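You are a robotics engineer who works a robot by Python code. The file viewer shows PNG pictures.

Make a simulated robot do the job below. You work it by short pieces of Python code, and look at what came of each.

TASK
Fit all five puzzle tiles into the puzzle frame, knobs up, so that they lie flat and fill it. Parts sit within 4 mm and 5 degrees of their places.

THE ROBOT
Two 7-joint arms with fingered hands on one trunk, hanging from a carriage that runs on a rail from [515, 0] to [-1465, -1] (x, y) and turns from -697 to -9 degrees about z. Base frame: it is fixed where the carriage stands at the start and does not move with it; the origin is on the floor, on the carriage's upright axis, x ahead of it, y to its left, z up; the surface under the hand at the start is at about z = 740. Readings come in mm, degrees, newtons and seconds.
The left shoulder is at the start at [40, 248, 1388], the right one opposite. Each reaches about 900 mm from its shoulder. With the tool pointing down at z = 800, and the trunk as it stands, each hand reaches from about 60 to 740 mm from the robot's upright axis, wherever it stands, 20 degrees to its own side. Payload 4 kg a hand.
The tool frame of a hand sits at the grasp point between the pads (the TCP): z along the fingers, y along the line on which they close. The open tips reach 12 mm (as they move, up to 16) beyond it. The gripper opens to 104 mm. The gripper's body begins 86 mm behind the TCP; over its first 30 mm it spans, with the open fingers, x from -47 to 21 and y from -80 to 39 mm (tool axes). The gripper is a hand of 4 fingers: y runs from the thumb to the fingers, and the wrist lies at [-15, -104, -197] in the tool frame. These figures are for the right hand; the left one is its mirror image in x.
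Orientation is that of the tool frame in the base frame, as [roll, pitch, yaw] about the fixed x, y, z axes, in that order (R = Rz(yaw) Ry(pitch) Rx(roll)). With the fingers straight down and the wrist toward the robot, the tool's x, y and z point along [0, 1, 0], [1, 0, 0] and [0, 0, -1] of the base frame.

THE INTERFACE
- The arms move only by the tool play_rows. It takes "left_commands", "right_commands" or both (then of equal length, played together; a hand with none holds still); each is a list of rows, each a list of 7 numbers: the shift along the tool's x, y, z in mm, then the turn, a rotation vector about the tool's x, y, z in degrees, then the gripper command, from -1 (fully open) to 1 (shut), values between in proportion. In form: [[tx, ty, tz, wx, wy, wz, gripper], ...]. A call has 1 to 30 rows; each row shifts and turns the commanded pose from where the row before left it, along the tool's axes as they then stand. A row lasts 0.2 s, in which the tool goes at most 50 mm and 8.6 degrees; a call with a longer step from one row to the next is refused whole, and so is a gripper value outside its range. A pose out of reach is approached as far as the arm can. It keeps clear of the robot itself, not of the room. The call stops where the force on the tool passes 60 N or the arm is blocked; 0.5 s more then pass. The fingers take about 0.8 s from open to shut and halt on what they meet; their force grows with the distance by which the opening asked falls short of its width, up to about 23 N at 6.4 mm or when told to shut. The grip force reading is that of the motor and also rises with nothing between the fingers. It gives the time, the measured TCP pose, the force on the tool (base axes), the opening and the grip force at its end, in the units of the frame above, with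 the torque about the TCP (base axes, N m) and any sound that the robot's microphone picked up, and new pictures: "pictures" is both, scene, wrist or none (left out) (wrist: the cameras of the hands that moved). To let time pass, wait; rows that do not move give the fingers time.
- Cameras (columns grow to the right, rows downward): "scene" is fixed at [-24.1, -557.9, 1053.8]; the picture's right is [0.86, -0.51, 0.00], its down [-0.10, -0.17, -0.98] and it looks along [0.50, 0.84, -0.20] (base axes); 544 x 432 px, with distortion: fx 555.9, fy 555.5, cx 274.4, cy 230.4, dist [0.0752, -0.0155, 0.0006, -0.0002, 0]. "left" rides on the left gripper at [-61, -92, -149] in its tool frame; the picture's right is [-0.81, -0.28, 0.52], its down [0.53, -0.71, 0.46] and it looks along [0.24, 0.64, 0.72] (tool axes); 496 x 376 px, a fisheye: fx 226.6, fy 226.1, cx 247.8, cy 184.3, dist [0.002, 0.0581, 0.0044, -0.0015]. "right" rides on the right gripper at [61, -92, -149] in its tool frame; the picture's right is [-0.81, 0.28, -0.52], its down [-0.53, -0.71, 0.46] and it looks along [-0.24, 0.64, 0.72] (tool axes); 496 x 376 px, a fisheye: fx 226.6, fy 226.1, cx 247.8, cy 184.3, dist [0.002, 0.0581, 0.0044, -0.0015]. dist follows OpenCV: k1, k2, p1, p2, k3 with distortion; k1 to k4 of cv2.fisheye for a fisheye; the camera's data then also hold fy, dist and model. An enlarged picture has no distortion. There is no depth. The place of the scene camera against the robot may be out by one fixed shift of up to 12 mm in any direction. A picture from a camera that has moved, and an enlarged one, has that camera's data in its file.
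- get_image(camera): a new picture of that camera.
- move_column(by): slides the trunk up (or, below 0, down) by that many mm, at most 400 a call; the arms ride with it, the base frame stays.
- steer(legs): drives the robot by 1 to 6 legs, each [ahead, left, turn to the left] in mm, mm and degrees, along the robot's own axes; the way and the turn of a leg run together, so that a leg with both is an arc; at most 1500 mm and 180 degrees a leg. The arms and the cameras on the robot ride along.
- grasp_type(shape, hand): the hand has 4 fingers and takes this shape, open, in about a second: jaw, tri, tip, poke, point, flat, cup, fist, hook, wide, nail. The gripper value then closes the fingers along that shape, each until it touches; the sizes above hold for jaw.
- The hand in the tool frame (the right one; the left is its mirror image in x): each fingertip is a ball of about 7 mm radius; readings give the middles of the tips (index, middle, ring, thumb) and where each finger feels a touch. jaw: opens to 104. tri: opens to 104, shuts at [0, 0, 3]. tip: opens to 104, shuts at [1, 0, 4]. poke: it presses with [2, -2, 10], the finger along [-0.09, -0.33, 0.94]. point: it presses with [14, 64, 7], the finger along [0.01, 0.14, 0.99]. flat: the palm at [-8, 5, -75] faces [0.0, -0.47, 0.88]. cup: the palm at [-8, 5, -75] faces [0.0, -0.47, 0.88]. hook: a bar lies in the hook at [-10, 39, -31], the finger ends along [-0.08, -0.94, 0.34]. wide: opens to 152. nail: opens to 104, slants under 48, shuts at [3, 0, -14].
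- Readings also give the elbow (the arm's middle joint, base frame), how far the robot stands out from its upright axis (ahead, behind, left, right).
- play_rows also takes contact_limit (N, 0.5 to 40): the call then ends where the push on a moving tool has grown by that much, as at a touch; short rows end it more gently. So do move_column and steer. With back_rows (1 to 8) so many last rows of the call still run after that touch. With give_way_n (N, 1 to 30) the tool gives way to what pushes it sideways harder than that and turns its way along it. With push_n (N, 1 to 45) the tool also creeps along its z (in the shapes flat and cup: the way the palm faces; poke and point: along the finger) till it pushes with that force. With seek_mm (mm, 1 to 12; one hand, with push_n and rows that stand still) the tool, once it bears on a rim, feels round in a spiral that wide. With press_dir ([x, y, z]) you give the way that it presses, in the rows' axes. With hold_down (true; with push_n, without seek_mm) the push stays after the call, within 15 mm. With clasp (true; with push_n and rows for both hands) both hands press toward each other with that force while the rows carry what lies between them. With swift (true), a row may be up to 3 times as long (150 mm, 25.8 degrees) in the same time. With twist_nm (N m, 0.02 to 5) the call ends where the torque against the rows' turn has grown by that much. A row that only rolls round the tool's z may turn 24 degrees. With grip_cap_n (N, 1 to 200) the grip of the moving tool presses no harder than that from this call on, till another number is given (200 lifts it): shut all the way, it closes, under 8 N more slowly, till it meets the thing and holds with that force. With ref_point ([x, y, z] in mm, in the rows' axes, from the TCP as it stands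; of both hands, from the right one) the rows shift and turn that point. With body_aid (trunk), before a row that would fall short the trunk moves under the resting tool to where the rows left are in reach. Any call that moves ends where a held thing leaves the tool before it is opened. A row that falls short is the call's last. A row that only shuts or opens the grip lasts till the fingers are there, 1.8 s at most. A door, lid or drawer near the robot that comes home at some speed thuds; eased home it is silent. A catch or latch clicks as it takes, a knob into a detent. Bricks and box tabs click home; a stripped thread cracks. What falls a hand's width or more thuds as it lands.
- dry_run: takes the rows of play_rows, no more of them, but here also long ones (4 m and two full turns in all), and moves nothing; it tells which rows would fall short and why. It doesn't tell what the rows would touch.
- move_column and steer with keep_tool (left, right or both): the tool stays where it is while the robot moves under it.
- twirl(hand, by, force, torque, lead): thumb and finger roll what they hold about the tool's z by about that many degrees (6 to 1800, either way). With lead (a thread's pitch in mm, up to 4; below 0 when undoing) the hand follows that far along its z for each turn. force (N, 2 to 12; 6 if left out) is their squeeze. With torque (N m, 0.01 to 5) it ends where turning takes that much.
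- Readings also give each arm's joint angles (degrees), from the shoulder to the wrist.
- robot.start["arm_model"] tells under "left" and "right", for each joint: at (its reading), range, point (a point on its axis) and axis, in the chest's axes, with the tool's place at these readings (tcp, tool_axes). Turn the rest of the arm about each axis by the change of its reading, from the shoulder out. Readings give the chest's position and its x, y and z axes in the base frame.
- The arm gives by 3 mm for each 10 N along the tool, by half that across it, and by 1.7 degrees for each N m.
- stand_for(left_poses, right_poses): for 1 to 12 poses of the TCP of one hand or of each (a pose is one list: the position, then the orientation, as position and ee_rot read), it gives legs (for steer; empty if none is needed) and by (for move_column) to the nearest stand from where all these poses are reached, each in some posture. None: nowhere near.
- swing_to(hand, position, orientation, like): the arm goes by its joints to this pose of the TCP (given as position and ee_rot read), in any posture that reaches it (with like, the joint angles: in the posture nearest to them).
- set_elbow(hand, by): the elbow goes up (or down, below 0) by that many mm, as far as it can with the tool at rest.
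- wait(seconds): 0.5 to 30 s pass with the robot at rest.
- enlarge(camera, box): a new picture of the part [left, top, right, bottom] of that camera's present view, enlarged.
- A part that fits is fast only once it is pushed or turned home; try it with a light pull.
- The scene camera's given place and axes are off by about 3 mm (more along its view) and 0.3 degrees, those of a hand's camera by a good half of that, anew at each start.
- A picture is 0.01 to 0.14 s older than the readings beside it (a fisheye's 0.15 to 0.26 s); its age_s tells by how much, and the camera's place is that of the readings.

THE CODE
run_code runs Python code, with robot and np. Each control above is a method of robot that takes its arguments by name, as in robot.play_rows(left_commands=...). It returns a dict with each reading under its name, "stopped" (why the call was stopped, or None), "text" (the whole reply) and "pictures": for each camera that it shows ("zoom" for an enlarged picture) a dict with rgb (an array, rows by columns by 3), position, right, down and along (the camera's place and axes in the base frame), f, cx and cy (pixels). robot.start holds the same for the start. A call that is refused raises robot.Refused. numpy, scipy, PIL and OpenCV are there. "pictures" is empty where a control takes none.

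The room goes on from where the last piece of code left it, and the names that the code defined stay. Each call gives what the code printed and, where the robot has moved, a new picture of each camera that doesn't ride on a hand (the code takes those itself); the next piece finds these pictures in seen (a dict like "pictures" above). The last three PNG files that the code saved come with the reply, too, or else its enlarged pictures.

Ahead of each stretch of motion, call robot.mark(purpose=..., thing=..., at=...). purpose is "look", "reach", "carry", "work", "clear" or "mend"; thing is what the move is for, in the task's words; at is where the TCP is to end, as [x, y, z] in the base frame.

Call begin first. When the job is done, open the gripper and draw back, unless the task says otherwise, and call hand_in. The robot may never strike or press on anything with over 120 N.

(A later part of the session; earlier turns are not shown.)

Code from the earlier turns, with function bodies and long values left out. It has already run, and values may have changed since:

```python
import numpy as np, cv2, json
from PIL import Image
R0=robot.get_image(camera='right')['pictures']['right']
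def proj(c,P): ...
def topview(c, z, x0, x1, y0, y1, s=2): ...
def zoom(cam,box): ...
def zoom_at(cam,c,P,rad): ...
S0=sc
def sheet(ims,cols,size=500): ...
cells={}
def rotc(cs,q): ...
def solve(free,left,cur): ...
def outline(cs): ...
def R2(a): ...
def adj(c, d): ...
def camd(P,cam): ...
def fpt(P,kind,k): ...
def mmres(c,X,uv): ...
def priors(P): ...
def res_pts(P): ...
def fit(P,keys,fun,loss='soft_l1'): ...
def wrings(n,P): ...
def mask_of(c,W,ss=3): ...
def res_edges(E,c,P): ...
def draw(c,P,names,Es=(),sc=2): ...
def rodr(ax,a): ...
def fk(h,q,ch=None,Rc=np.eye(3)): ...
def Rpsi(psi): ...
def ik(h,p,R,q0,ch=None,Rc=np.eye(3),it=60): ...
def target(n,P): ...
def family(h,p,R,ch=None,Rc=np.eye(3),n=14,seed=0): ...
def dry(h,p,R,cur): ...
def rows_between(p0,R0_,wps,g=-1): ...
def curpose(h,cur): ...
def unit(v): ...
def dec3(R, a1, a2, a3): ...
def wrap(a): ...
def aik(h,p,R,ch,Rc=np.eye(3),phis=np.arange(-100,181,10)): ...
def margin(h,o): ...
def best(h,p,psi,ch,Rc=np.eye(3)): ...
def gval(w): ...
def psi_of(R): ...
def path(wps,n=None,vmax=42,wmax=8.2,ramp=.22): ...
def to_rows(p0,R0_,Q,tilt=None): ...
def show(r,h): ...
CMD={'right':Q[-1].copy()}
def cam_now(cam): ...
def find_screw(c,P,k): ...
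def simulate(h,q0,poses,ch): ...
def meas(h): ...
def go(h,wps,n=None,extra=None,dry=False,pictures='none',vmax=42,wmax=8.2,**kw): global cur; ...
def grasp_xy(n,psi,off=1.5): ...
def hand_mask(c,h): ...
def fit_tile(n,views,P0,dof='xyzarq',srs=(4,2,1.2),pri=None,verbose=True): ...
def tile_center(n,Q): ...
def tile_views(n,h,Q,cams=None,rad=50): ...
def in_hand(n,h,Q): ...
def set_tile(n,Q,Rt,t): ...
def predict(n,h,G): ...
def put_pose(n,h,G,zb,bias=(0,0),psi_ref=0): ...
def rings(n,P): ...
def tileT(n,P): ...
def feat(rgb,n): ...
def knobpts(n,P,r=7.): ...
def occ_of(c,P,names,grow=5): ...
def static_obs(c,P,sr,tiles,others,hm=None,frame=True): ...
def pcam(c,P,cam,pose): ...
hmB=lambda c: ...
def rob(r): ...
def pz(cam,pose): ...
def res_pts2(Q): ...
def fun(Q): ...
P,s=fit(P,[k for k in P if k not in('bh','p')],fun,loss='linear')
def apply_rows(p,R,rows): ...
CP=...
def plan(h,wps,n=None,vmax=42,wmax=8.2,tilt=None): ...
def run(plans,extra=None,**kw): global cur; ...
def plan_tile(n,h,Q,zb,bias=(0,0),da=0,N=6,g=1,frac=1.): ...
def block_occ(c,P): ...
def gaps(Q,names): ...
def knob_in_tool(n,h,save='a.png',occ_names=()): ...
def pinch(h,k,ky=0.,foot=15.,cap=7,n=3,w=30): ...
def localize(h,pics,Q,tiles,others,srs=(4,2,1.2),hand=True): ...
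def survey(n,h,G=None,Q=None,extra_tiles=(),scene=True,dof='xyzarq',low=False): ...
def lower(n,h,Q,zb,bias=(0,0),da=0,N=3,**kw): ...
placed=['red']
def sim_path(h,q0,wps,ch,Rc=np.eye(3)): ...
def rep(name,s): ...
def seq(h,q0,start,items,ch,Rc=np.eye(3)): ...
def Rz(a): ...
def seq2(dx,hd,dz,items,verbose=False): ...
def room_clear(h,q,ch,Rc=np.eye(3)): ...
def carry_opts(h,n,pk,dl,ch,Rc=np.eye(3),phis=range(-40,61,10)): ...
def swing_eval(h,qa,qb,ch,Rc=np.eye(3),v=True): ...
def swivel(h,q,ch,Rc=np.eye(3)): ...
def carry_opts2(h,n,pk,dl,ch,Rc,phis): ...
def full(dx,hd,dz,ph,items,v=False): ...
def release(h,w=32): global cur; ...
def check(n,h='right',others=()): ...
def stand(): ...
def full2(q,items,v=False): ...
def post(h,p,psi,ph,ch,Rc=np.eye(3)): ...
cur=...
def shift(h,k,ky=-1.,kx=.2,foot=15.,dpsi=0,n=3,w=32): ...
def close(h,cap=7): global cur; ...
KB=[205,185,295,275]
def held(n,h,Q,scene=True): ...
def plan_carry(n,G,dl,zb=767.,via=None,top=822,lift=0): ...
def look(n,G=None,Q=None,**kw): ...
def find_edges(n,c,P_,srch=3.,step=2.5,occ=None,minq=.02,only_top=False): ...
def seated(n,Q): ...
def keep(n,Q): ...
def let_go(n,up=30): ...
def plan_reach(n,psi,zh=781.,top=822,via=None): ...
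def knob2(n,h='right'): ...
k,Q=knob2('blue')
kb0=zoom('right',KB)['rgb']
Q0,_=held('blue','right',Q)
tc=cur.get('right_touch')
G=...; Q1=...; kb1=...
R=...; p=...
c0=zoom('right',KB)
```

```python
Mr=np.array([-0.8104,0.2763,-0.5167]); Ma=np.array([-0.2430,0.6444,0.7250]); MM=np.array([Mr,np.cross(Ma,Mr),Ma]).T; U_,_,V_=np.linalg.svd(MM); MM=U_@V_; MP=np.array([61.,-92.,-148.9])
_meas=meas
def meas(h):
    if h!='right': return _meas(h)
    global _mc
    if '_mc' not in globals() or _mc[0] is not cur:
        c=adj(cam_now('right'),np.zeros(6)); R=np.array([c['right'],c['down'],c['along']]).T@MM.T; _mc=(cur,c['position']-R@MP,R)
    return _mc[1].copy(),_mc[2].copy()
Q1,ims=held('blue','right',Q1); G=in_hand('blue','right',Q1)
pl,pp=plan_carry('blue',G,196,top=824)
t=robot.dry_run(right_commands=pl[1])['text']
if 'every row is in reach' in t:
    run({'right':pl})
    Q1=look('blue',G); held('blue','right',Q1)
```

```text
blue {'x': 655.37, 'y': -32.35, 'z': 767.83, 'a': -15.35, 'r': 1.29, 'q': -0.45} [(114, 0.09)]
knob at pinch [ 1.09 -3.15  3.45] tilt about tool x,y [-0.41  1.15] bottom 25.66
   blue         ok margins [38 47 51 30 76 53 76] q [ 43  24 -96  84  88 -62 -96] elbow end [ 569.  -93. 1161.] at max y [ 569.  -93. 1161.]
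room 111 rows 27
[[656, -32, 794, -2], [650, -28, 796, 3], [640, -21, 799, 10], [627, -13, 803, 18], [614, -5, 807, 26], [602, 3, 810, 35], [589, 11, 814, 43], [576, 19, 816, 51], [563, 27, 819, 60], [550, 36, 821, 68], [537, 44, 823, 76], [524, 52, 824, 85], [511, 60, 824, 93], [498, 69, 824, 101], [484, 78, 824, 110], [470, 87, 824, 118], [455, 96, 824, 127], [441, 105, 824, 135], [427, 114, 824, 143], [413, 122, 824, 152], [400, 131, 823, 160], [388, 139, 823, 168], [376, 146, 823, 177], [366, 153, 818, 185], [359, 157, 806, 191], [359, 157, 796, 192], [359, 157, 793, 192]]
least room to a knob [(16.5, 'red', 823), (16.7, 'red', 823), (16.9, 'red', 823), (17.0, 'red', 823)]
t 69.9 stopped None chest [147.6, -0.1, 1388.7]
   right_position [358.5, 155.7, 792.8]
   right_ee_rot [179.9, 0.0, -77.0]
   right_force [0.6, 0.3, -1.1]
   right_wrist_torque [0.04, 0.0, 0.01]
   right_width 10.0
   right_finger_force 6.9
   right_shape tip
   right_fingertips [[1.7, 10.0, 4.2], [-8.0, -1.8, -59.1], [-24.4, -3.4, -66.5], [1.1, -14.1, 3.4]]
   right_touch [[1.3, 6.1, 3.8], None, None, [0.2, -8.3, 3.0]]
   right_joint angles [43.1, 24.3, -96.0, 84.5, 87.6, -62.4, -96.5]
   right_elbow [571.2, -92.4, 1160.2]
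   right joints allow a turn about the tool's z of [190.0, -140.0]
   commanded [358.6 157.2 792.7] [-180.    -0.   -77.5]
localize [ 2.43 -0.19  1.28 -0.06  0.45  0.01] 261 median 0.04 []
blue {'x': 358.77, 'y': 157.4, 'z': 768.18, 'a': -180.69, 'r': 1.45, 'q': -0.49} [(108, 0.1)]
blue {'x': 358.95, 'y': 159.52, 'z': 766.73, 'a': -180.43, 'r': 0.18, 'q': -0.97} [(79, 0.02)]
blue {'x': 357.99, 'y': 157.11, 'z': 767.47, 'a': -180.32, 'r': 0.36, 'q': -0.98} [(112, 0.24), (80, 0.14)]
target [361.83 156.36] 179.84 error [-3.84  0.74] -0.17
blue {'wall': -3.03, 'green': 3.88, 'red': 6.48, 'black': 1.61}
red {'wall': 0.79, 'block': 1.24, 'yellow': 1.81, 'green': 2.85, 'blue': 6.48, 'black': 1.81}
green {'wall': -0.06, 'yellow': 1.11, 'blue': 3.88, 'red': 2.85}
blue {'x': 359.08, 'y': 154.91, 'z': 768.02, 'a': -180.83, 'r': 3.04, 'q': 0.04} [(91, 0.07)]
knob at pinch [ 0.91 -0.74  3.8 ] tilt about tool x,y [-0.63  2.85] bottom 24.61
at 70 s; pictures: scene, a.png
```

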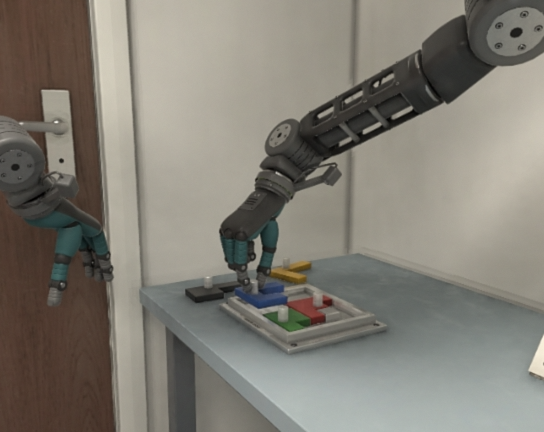

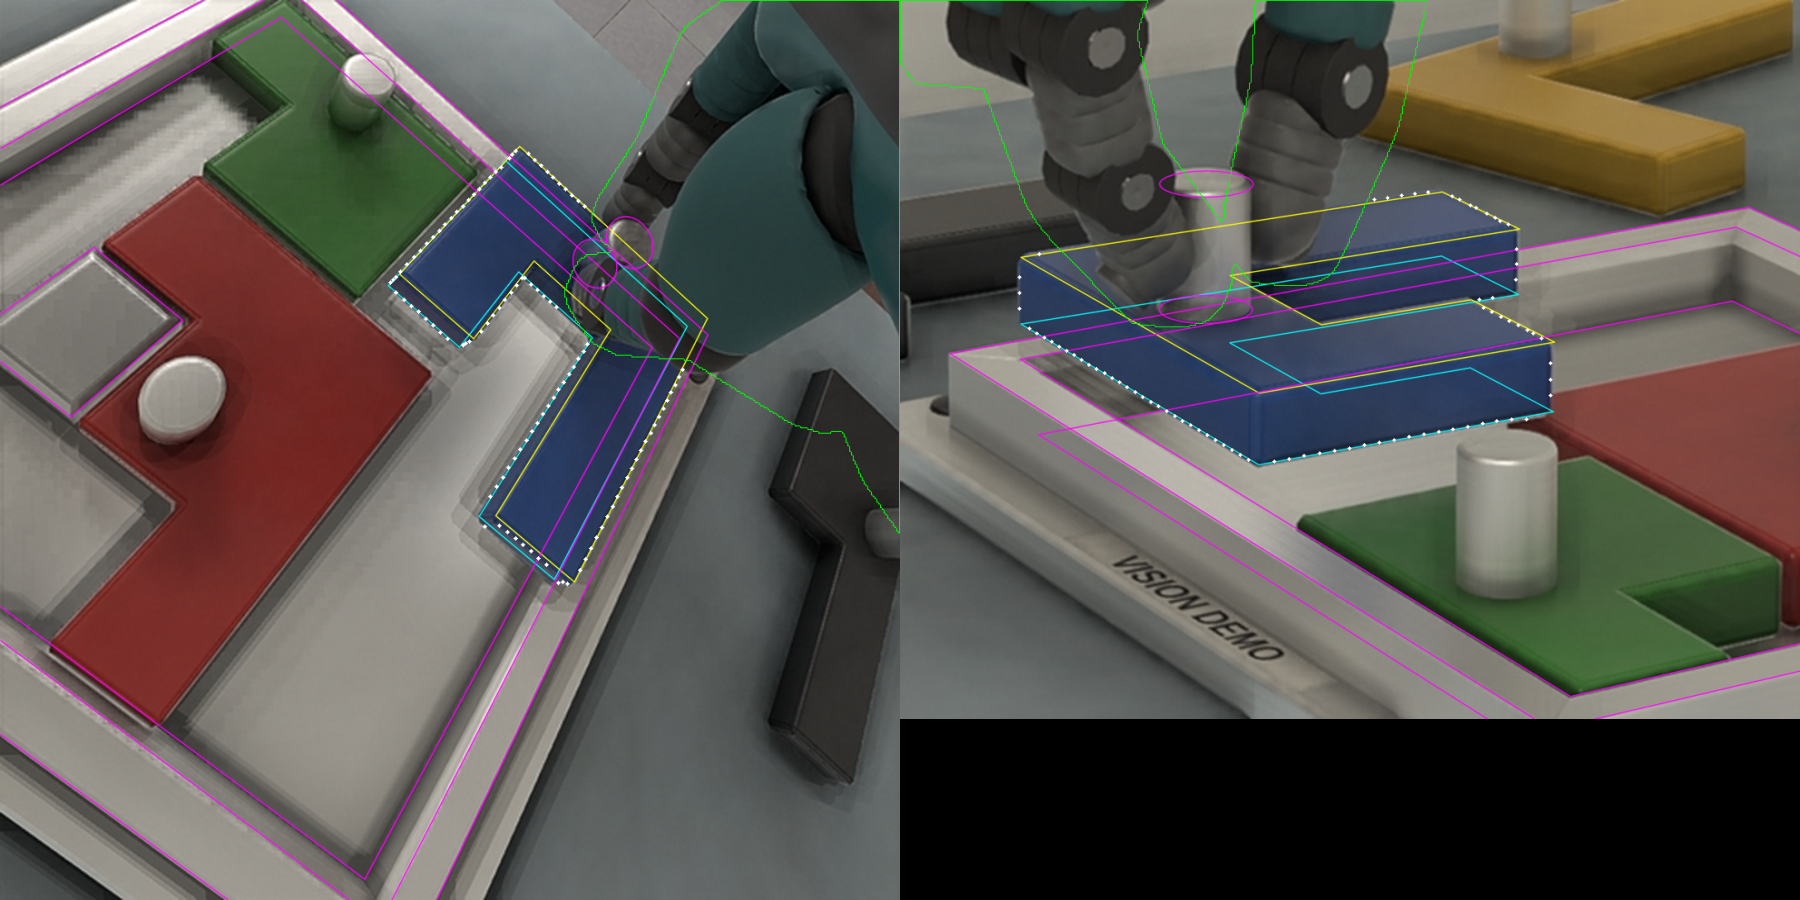

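```python
def knob_occ(c,P_,names):
    H,W=c['rgb'].shape[:2]; m=np.zeros((H,W),np.uint8)
    for n in names:
        K=knobpts(n,P_,8.5)
        if ((K-c['position'])@c['along']).min()>10: cv2.fillConvexPoly(m,cv2.convexHull(np.clip(proj(c,K),-9999,9999).astype(np.int32)),1)
    return m
def static_obs(c,P_,sr,tiles,others,hm=None,frame=True):
    Es=[]; hm=np.zeros(c['rgb'].shape[:2],np.uint8) if hm is None else hm
    def vis(n): return ((wrings(n,P_)-c['position'])@c['along']).min()>10
    if frame:
        o=hm|occ_of(c,P_,tiles+others)
        for n in('frame','wall'):
            if vis(n): Es.append(find_edges(n,c,P_,sr,step=4,occ=o,minq=.015))
    for n in tiles:
        if not vis(n): continue
        o=hm|occ_of(c,P_,others)|knob_occ(c,P_,tiles)
        Es.append(find_edges(n,c,P_,min(sr,2),step=3,occ=o,only_top=True))
    return [E for E in Es if E is not None]
def survey(n,h,G=None,Q=None,extra_tiles=None,dof='xyzarq',low=False):
    Q=Q or predict(n,h,G); c0=cam_now(h); pics=[]; ex=[m for m in placed if m!=n] if extra_tiles is None else extra_tiles
    for k in 'abcd':
        X=fpt(P,'WO',k); d=X-c0['position']
        if np.degrees(np.arccos(d@c0['along']/np.linalg.norm(d)))<62:
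            try: pics.append(zoom_at(h,c0,X-[0,0,15],45))
            except Exception as e: print(k,e)
    ct=zoom_at(h,c0,tile_center(n,Q)-[0,0,10],60); pics.append(ct)
    d,Es=localize(h,pics,Q,ex,[n]+[m for m in cells if m not in ex and m!=n])
    c=adj(ct,d); vs=[(c,hand_mask(adj(ct,camd(P,h)),h)|knob_occ(c,P,ex))]
    cs=adj(zoom_at('scene',S0,tile_center(n,Q)-[0,0,10],55),camd(P,'scene')); vs.append((cs,hand_mask(cs,h)|knob_occ(cs,P,ex)))
    Q,ims=fit_tile(n,vs,Q,dof=dof,verbose=False)
    for v in vs: fit_tile(n,[v],Q,dof='xya',srs=(2,1.2))
    Q,ims=fit_tile(n,vs,Q,dof=dof,srs=(2,1.2))
    Image.fromarray(sheet([draw(adj(c,d),Q,['frame']+placed,E) for c,E in zip(pics,Es)],3,500)).save('b.png')
    Image.fromarray(sheet(ims,2,900)).save('a.png')
    xy,a=target(n,P); print('target',xy.round(2),round(a,2),'error',(np.array([Q[n+'x'],Q[n+'y']])-xy).round(2),wrap(Q[n+'a']-a).round(2))
    return Q,vs
Q1,vs=survey('blue','right',Q=Q1); G=in_hand('blue','right',Q1)
run({'right':plan_tile('blue','right',Q1,763.5,N=4)})
Q1=look('blue',G)
```

```text
localize [2.64 0.13 1.27 0.03 0.43 0.04] 534 median 0.12 []
blue {'x': 358.22, 'y': 157.13, 'z': 767.5, 'a': -180.45, 'r': 0.28, 'q': -1.01} [(112, 0.22)]
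blue {'x': 357.88, 'y': 157.74, 'z': 767.5, 'a': -180.5, 'r': 0.28, 'q': -1.01} [(73, 0.05)]
blue {'x': 357.96, 'y': 157.15, 'z': 767.51, 'a': -180.32, 'r': 0.3, 'q': -1.03} [(112, 0.23), (74, 0.1)]
target [361.83 156.36] 179.84 error [-3.87  0.79] -0.16
t 71.1 stopped None chest [147.6, -0.2, 1388.7]
   right_position [361.9, 156.6, 789.5]
   right_ee_rot [-179.1, 0.3, -77.1]
   right_force [-0.5, -0.6, -1.1]
   right_wrist_torque [-0.01, 0.02, 0.03]
   right_width 10.7
   right_finger_force 7.1
   right_shape tip
   right_fingertips [[1.2, 9.3, 3.8], [-8.0, -1.8, -59.1], [-24.4, -3.4, -66.5], [1.1, -14.1, 3.4]]
   right_touch [[2.3, 5.2, 4.1], None, None, [0.8, -8.8, 3.3]]
   right_joint angles [43.0, 24.5, -96.2, 84.4, 86.5, -61.7, -96.5]
   right_elbow [571.6, -93.1, 1160.8]
   right joints allow a turn about the tool's z of [180.0, -140.0]
   commanded [362.4 156.4 788.7] [-1.789e+02  1.000e-01 -7.740e+01]
localize [ 3.14  0.17  0.8   0.09  0.38 -0.12] 519 median 0.12 []
blue {'x': 362.99, 'y': 157.21, 'z': 763.8, 'a': 182.17, 'r': 0.42, 'q': -1.08} [(105, 0.13)]
blue {'x': 363.04, 'y': 157.24, 'z': 763.8, 'a': 181.91, 'r': 0.42, 'q': -1.08} [(68, 0.03)]
blue {'x': 363.04, 'y': 157.25, 'z': 763.81, 'a': 182.04, 'r': 0.4, 'q': -1.05} [(105, 0.13), (68, 0.02)]
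target [361.83 156.36] 179.84 error [1.21 0.89] 2.2
blue {'wall': -2.15, 'green': 3.75, 'red': 0.06, 'black': -0.05}
red {'wall': 0.79, 'block': 1.24, 'yellow': 1.81, 'green': 2.85, 'blue': 0.06, 'black': 1.81}
green {'wall': -0.06, 'yellow': 1.11, 'blue': 3.75, 'red': 2.85}
at 71 s; pictures: scene, a.png
```

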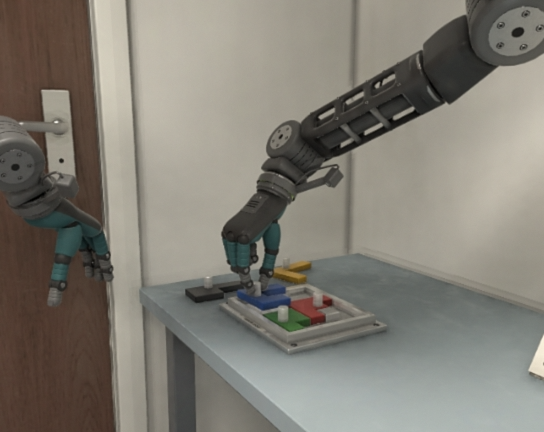

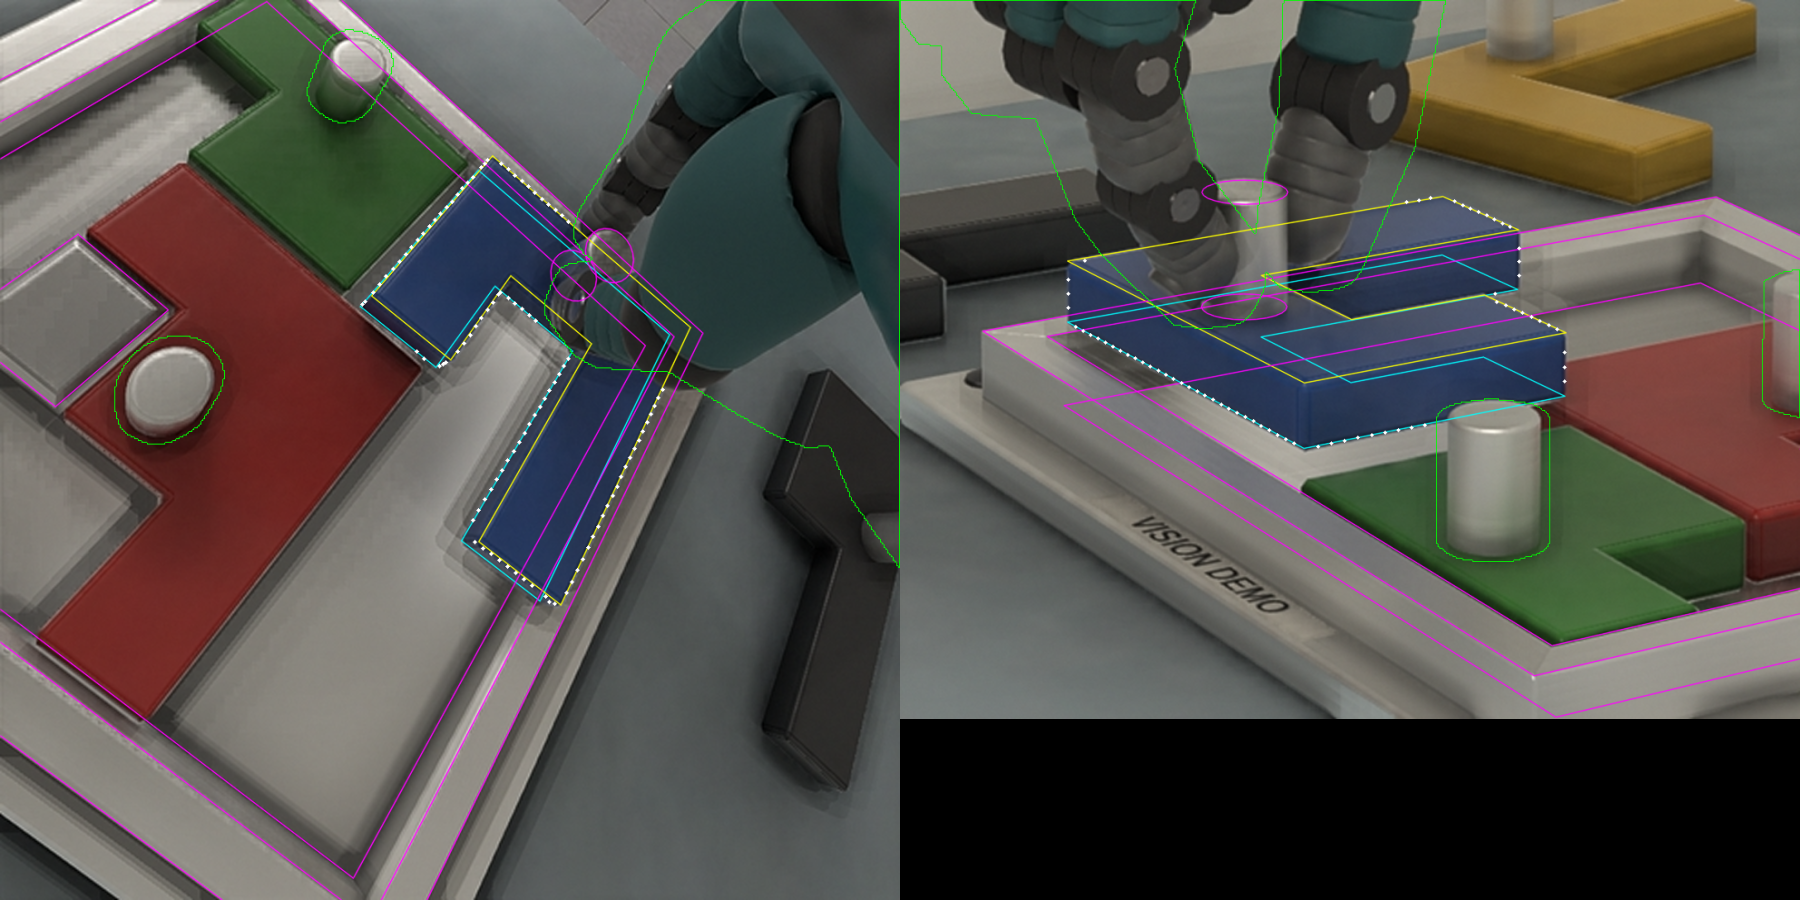

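```python
kb2=zoom('right',KB)['rgb']; held('blue','right',Q1)
def edges_overlay(a,b):
    ga=cv2.cvtColor(a,cv2.COLOR_RGB2GRAY); gb=cv2.cvtColor(b,cv2.COLOR_RGB2GRAY); return np.dstack([ga,gb,gb])
Image.fromarray(sheet([kb1,kb2,np.clip(edges_overlay(kb1,kb2)*1.6,0,255).astype(np.uint8)],3,640)).save('a.png')
```

```text
blue {'x': 366.04, 'y': 154.16, 'z': 762.44, 'a': 182.07, 'r': 1.24, 'q': -0.64} [(101, 0.1)]
knob at pinch [ 2.06 -3.62  3.6 ] tilt about tool x,y [-1.81  1.33] bottom 25.55
at 71 s; pictures: a.png
```

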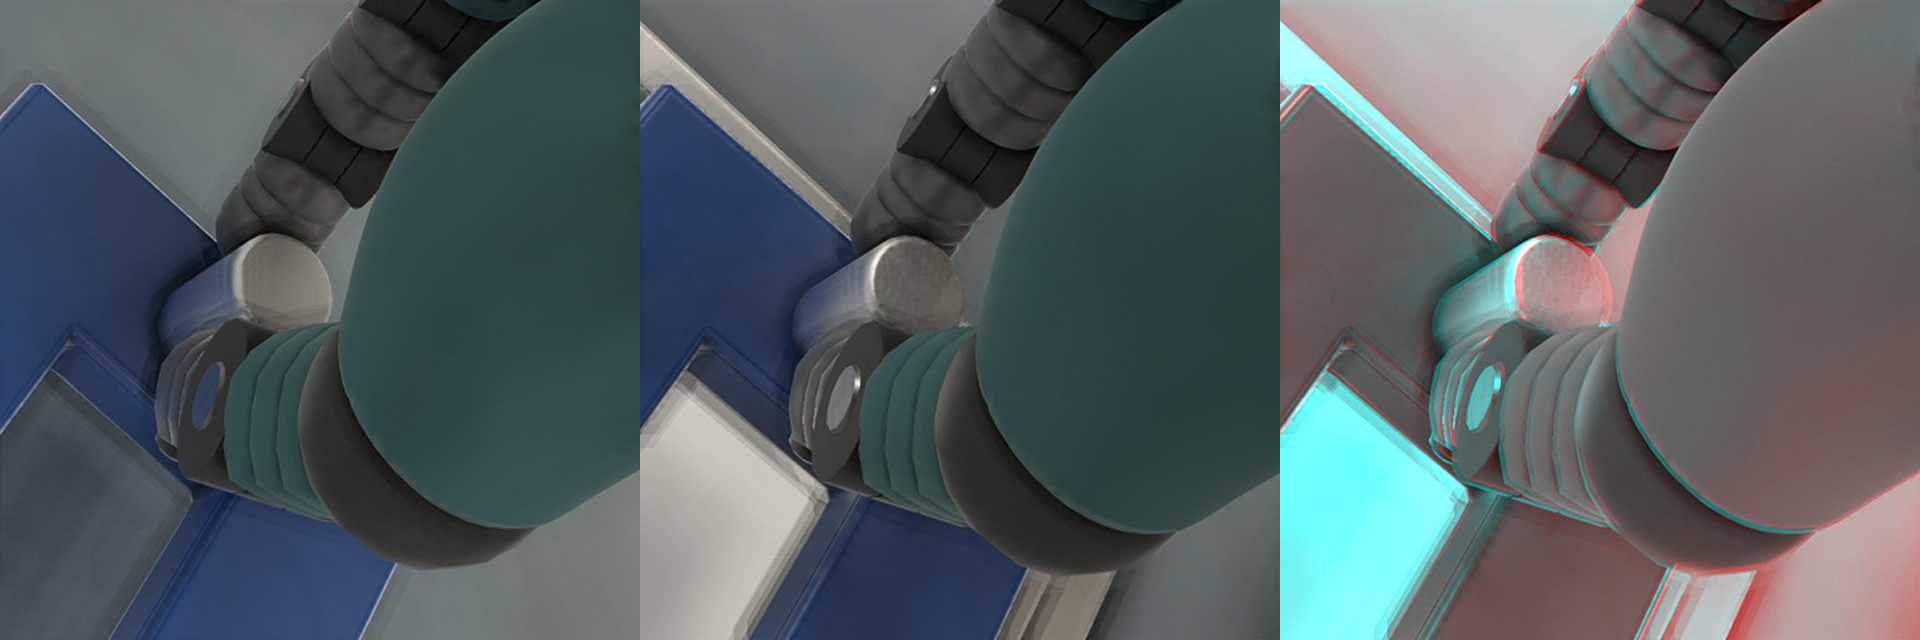

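```python
G=in_hand('blue','right',Q1)
run({'right':plan_tile('blue','right',Q1,762.6,N=3)})
Q1=look('blue',G)
```

```text
t 72.2 stopped None chest [147.6, -0.4, 1388.7]
   right_position [360.3, 154.2, 787.6]
   right_ee_rot [-177.9, 0.3, -79.3]
   right_force [0.2, -1.0, -2.1]
   right_wrist_torque [0.02, 0.05, -0.01]
   right_width 10.7
   right_finger_force 6.9
   right_shape tip
   right_fingertips [[1.2, 9.3, 3.8], [-8.0, -1.8, -59.1], [-24.4, -3.4, -66.5], [1.1, -14.1, 3.4]]
   right_touch [[2.1, 4.2, 3.4], None, None, [-0.1, -9.6, 3.2]]
   right_joint angles [42.7, 25.2, -96.4, 85.8, 84.4, -59.9, -93.3]
   right_elbow [569.6, -98.5, 1163.6]
   right joints allow a turn about the tool's z of [180.0, -150.0]
   commanded [361.  155.5 787.4] [-177.8    0.3  -79.6]
localize [ 3.63  0.8   1.    0.05  0.32 -0.12] 476 median 0.11 []
blue {'x': 361.87, 'y': 156.7, 'z': 761.99, 'a': 180.23, 'r': 0.09, 'q': -0.04} [(111, 0.21)]
blue {'x': 362.02, 'y': 156.25, 'z': 761.99, 'a': 179.66, 'r': 0.09, 'q': -0.04} [(70, 0.08)]
blue {'x': 361.97, 'y': 156.72, 'z': 762.0, 'a': 180.05, 'r': 0.07, 'q': -0.02} [(112, 0.13), (71, 0.04)]
target [361.83 156.36] 179.84 error [0.14 0.36] 0.21
blue {'wall': 0.51, 'green': 3.67, 'red': 2.23, 'black': 1.75}
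red {'wall': 0.79, 'block': 1.24, 'yellow': 1.81, 'green': 2.85, 'blue': 2.23, 'black': 1.81}
green {'wall': -0.06, 'yellow': 1.11, 'blue': 3.67, 'red': 2.85}
at 72 s; pictures: scene, a.png
```

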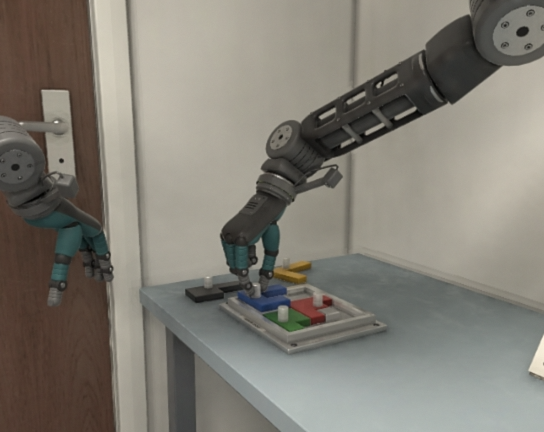

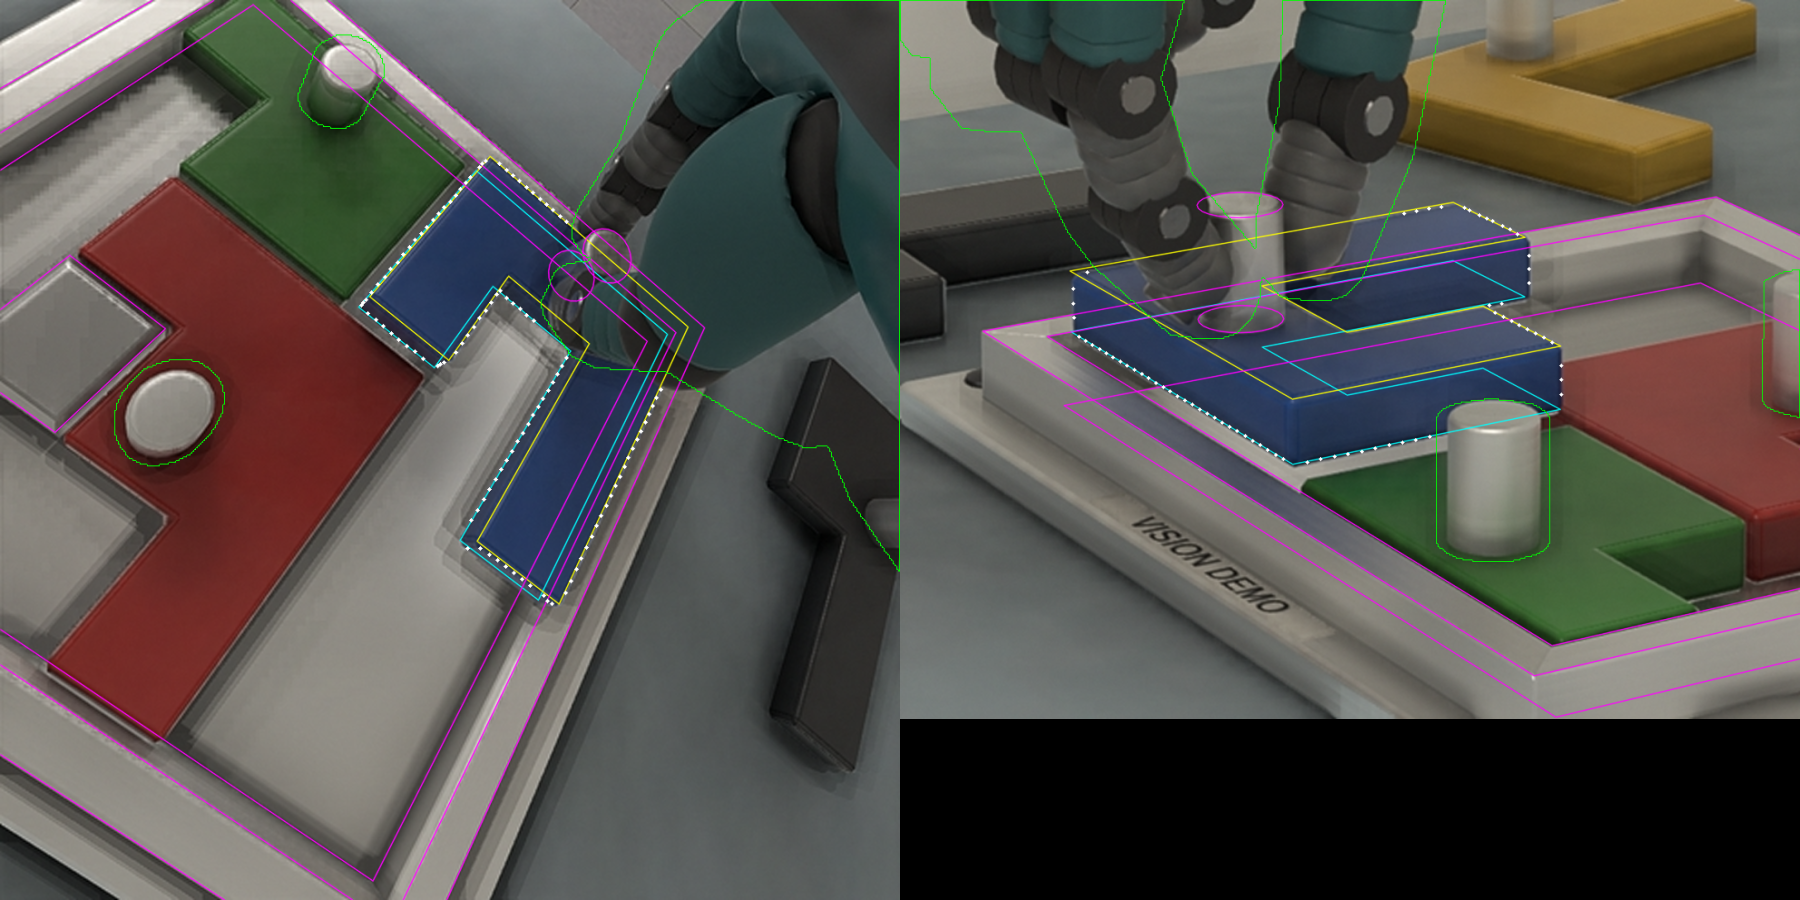

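```python
lower('blue','right',Q1,748.6,bias=(0,.1),N=5,contact_limit=4)
Q2=look('blue',Q=seated('blue',Q1))
```

```text
t 73.6 stopped None chest [147.7, -0.1, 1388.7]
   right_position [360.9, 153.2, 774.9]
   right_ee_rot [-177.8, 0.3, -79.6]
   right_force [0.8, 0.1, -1.0]
   right_wrist_torque [0.0, -0.03, 0.01]
   right_width 7.8
   right_finger_force 7.6
   right_shape tip
   right_fingertips [[1.2, 9.3, 3.8], [-8.0, -1.8, -59.1], [-24.4, -3.4, -66.5], [2.2, -15.4, 2.5]]
   right_touch [[1.4, 4.7, 3.8], None, None, [1.2, -8.4, 3.2]]
   right_joint angles [41.7, 24.3, -96.3, 83.3, 84.6, -59.2, -94.7]
   right_elbow [566.3, -95.2, 1157.1]
   right joints allow a turn about the tool's z of [170.0, -150.0]
   commanded [360.9 155.3 774. ] [-177.8    0.3  -79.8]
localize [ 1.81  1.45  0.35 -0.03  0.27  0.  ] 464 median 0.1 []
blue {'x': 362.81, 'y': 155.34, 'z': 749.93, 'a': 178.59, 'r': 0.34, 'q': -0.21} [(101, 0.21)]
blue {'x': 362.4, 'y': 156.23, 'z': 749.93, 'a': 177.56, 'r': 0.34, 'q': -0.21} [(20, 0.06)]
blue {'x': 362.58, 'y': 155.3, 'z': 749.67, 'a': 178.51, 'r': 0.09, 'q': -0.02} [(102, 0.2), (21, 0.11)]
target [361.83 156.36] 179.84 error [ 0.75 -1.07] -1.34
blue {'wall': 0.95, 'green': 1.36, 'red': 2.02, 'black': -0.35}
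red {'wall': 0.79, 'block': 1.24, 'yellow': 1.81, 'green': 2.85, 'blue': 2.02, 'black': 1.81}
green {'wall': -0.06, 'yellow': 1.11, 'blue': 1.36, 'red': 2.85}
at 74 s; pictures: scene, a.png
```

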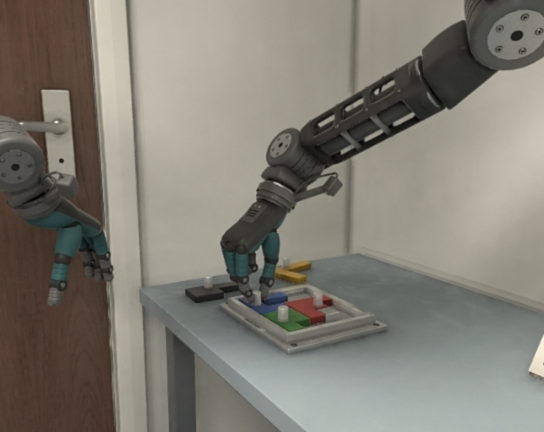

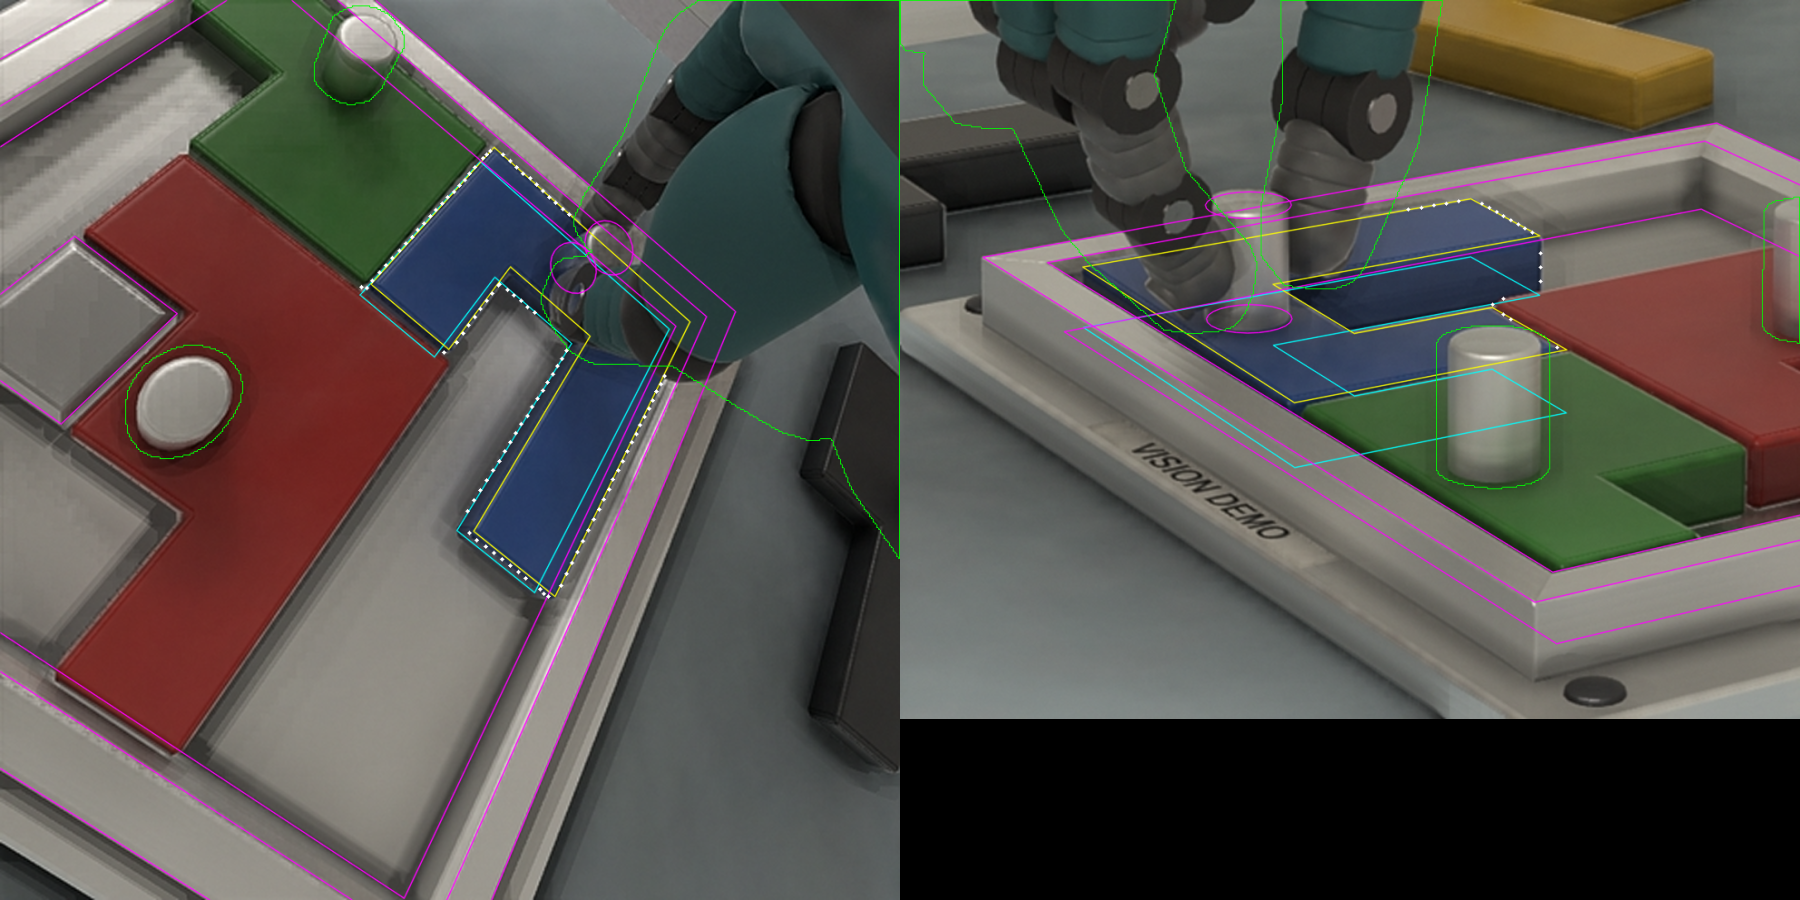

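```python
Q2['bluea']=178.3
lower('blue','right',Q2,Q2['bluez']+.3,bias=(-.4,.3),N=3)
Q3=look('blue',Q=seated('blue',Q2))
```

```text
t 74.5 stopped None chest [147.8, -0.2, 1388.8]
   right_position [359.9, 156.5, 776.3]
   right_ee_rot [-177.9, 0.3, -78.0]
   right_force [1.1, -0.5, 2.7]
   right_wrist_torque [0.0, 0.03, 0.02]
   right_width 7.9
   right_finger_force 7.1
   right_shape tip
   right_fingertips [[0.2, 9.0, 4.4], [-8.0, -1.8, -59.1], [-24.4, -3.4, -66.5], [0.8, -15.2, 2.8]]
   right_touch [[0.9, 4.6, 3.3], None, None, [1.1, -9.3, 3.5]]
   right_joint angles [41.9, 23.6, -96.6, 82.8, 84.7, -60.0, -95.8]
   right_elbow [566.6, -94.6, 1154.4]
   right joints allow a turn about the tool's z of [170.0, -140.0]
   commanded [359.8 156.6 774.3] [-177.8    0.2  -78.2]
localize [ 2.06 -0.62  1.83 -0.14  0.47  0.29] 486 median 0.11 []
blue {'x': 360.95, 'y': 156.45, 'z': 749.47, 'a': 180.02, 'r': -0.08, 'q': 0.17} [(102, 0.13)]
blue {'x': 361.15, 'y': 156.1, 'z': 749.47, 'a': 180.84, 'r': -0.08, 'q': 0.17} [(37, 0.09)]
blue {'x': 360.89, 'y': 156.37, 'z': 749.56, 'a': 180.14, 'r': -0.19, 'q': 0.01} [(103, 0.17), (39, 0.15)]
target [361.83 156.36] 179.84 error [-0.94  0.  ] 0.3
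blue {'wall': -0.05, 'green': 3.34, 'red': 3.26, 'black': 1.99}
red {'wall': 0.79, 'block': 1.24, 'yellow': 1.81, 'green': 2.85, 'blue': 3.26, 'black': 1.81}
green {'wall': -0.06, 'yellow': 1.11, 'blue': 3.34, 'red': 2.85}
at 74 s; pictures: scene, a.png
```

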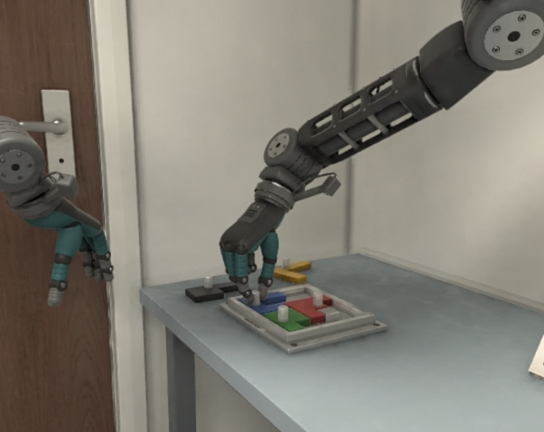

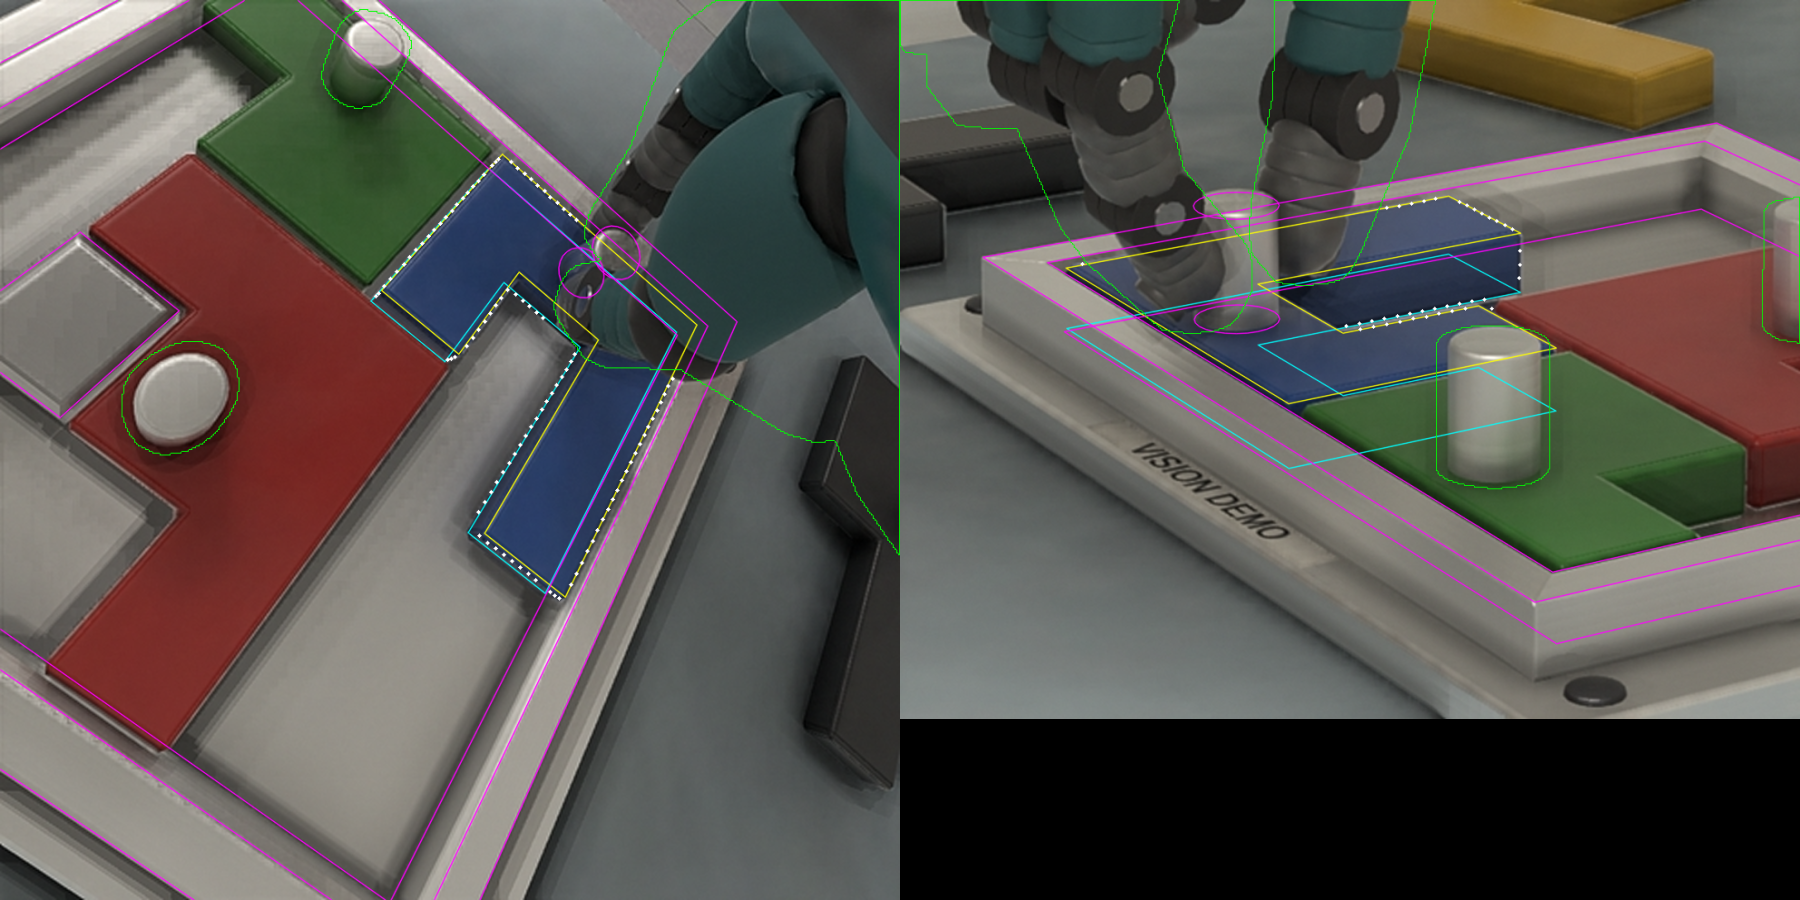

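```python
keep('blue',Q3)
let_go('blue')
Q3=look('blue',Q=dict(P)); keep('blue',Q3)
ch,Rc=stand()
for py in(98,104):
    pl,pp,s=plan_reach('yellow',py)
    s2=sim_path('right',s['q'][-1],[[*pp,py,0],[483,192,824,py+82,0],[*target('yellow',P)[0],777,py+163.5,0]],ch,Rc); rep('yellow put',s2)
    for pk in(92,100):
        s3=sim_path('right',s2['q'][-1],[[*target('yellow',P)[0],777,py+163.5,0],[393,175,824,(py+163.5+pk)/2,0],[P['blackx'],P['blacky'],770,pk,0]],ch,Rc); rep('black pick',s3)
        s4=sim_path('right',s3['q'][-1],[[P['blackx'],P['blacky'],770,pk,0],[393,226,824,pk+91,0],[*target('black',P)[0],777,pk+182,0]],ch,Rc); rep('black put',s4)
print(robot.dry_run(right_commands=pl[1][:30])['text'])
```

```text
None 31.9 [[0.4, 22.9, 3.7], [-8.0, -4.3, -47.6], [-24.8, -7.3, -54.9], [0.3, -23.5, 3.1]] None
t 77.2 stopped None chest [147.6, -0.2, 1388.7]
   right_position [357.3, 154.7, 804.8]
   right_ee_rot [180.0, -0.1, -78.0]
   right_force [0.5, -0.4, 0.1]
   right_wrist_torque [0.01, 0.03, 0.0]
   right_width 31.9
   right_finger_force 0.0
   right_shape tip
   right_fingertips [[0.4, 22.9, 3.7], [-7.9, -4.2, -48.1], [-24.8, -7.3, -54.9], [0.3, -23.5, 3.1]]
   right_joint angles [43.3, 25.8, -95.0, 87.4, 86.8, -62.8, -94.3]
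   right_elbow [576.6, -97.3, 1164.0]
   right joints allow a turn about the tool's z of [190.0, -150.0]
   commanded [359.8 156.6 804.3] [-180.     0.   -78.2]
localize [ 1.45  0.34  1.17 -0.14  0.42 -0.35] 497 median 0.14 []
blue {'x': 361.03, 'y': 156.47, 'z': 749.63, 'a': 180.11, 'r': 0.03, 'q': 0.02} [(104, 0.21)]
blue {'x': 360.87, 'y': 156.54, 'z': 749.63, 'a': 180.1, 'r': 0.03, 'q': 0.02} [(53, 0.14)]
blue {'x': 361.0, 'y': 156.43, 'z': 749.64, 'a': 180.2, 'r': 0.0, 'q': -0.04} [(104, 0.21), (53, 0.12)]
target [361.83 156.36] 179.84 error [-0.83  0.06] 0.35
blue {'wall': 0.01, 'green': 3.36, 'red': 3.13, 'black': 1.93}
red {'wall': 0.79, 'block': 1.24, 'yellow': 1.81, 'green': 2.85, 'blue': 3.13, 'black': 1.81}
green {'wall': -0.06, 'yellow': 1.11, 'blue': 3.36, 'red': 2.85}
blue {'wall': 0.01, 'green': 3.36, 'red': 3.13, 'black': 1.93}
   yellow       ok margins [105  43  52  57  76  52  78] q [ 39  20 -79  65  54 -28 -10] elbow end [ 550.  -76. 1148.] at max y [ 550.  -76. 1148.]
room 127 rows 16 swivel 66
[[362, 159, 805, 190], [369, 167, 808, 186], [381, 179, 812, 180], [395, 194, 815, 172], [409, 210, 819, 164], [424, 225, 821, 156], [438, 240, 822, 148], [453, 256, 822, 140], [467, 271, 822, 132], [482, 286, 821, 125], [496, 302, 820, 118], [511, 317, 818, 110], [522, 330, 811, 102], [527, 334, 795, 98], [527, 334, 785, 98], [527, 334, 781, 98]]
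   yellow put   ok margins [105  43  36  56  67  30  28] q [  50   25 -111   88   73  -85 -144] elbow end [ 589.  -84. 1184.] at max y [ 551.  -77. 1149.]
   black pick   ok margins [78 36 36 52 75 30 29] q [ 12  13 -65  83   6 -41  17] elbow end [ 435. -135. 1076.] at max y [ 589.  -84. 1185.]
   black put    ok margins [78 30 34 57 72 26 15] q [  54    7 -113   69   76  -89 -157] elbow end [ 542.    7. 1187.] at max y [ 542.    7. 1187.]
   black pick   ok margins [83 38 36 54 75 30 29] q [ 17  15 -69  82  16 -39   9] elbow end [ 458. -127. 1084.] at max y [ 589.  -84. 1185.]
   black put    ok margins [83 29 31 59 71 25 11] q [  55    6 -116   71   74  -89 -161] elbow end [ 541.   12. 1190.] at max y [ 541.   12. 1190.]
   yellow       ok margins [107  42  52  57  75  52  78] q [ 41  19 -81  63  66 -28 -23] elbow end [ 554.  -69. 1154.] at max y [ 554.  -69. 1154.]
room 127 rows 16 swivel 69
[[362, 159, 805, 191], [369, 167, 808, 187], [381, 179, 811, 180], [395, 194, 815, 173], [409, 209, 819, 166], [424, 225, 821, 158], [438, 240, 822, 151], [452, 255, 822, 143], [467, 271, 822, 136], [481, 286, 821, 130], [496, 301, 820, 123], [510, 316, 818, 115], [522, 330, 811, 107], [527, 334, 795, 104], [527, 334, 785, 104], [527, 334, 781, 104]]
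   yellow put   ok margins [107  42  35  55  68  28  25] q [  51   24 -112   89   70  -87 -147] elbow end [ 587.  -79. 1184.] at max y [ 555.  -70. 1155.]
   black pick   ok margins [77 36 35 53 76 28 26] q [ 11  13 -64  83   6 -41  16] elbow end [ 432. -136. 1075.] at max y [ 587.  -79. 1184.]
   black put    ok margins [78 31 35 57 72 25 14] q [  53    8 -112   69   76  -90 -158] elbow end [ 542.    5. 1185.] at max y [ 542.    5. 1185.]
   black pick   ok margins [82 38 35 54 76 28 26] q [ 16  15 -69  82  16 -39   8] elbow end [ 455. -128. 1083.] at max y [ 587.  -79. 1184.]
   black put    ok margins [82 30 32 59 72 24 11] q [  54    7 -115   71   73  -90 -161] elbow end [ 541.   11. 1188.] at max y [ 541.   11. 1188.]
every row is in reach
right fingertips at the last pose, as now bent (base frame): [[519.0, 357.0, 777.0], [534.0, 333.0, 828.0], [551.0, 334.0, 836.0], [531.0, 311.0, 778.0]]
at 77 s; pictures: scene, a.png
```

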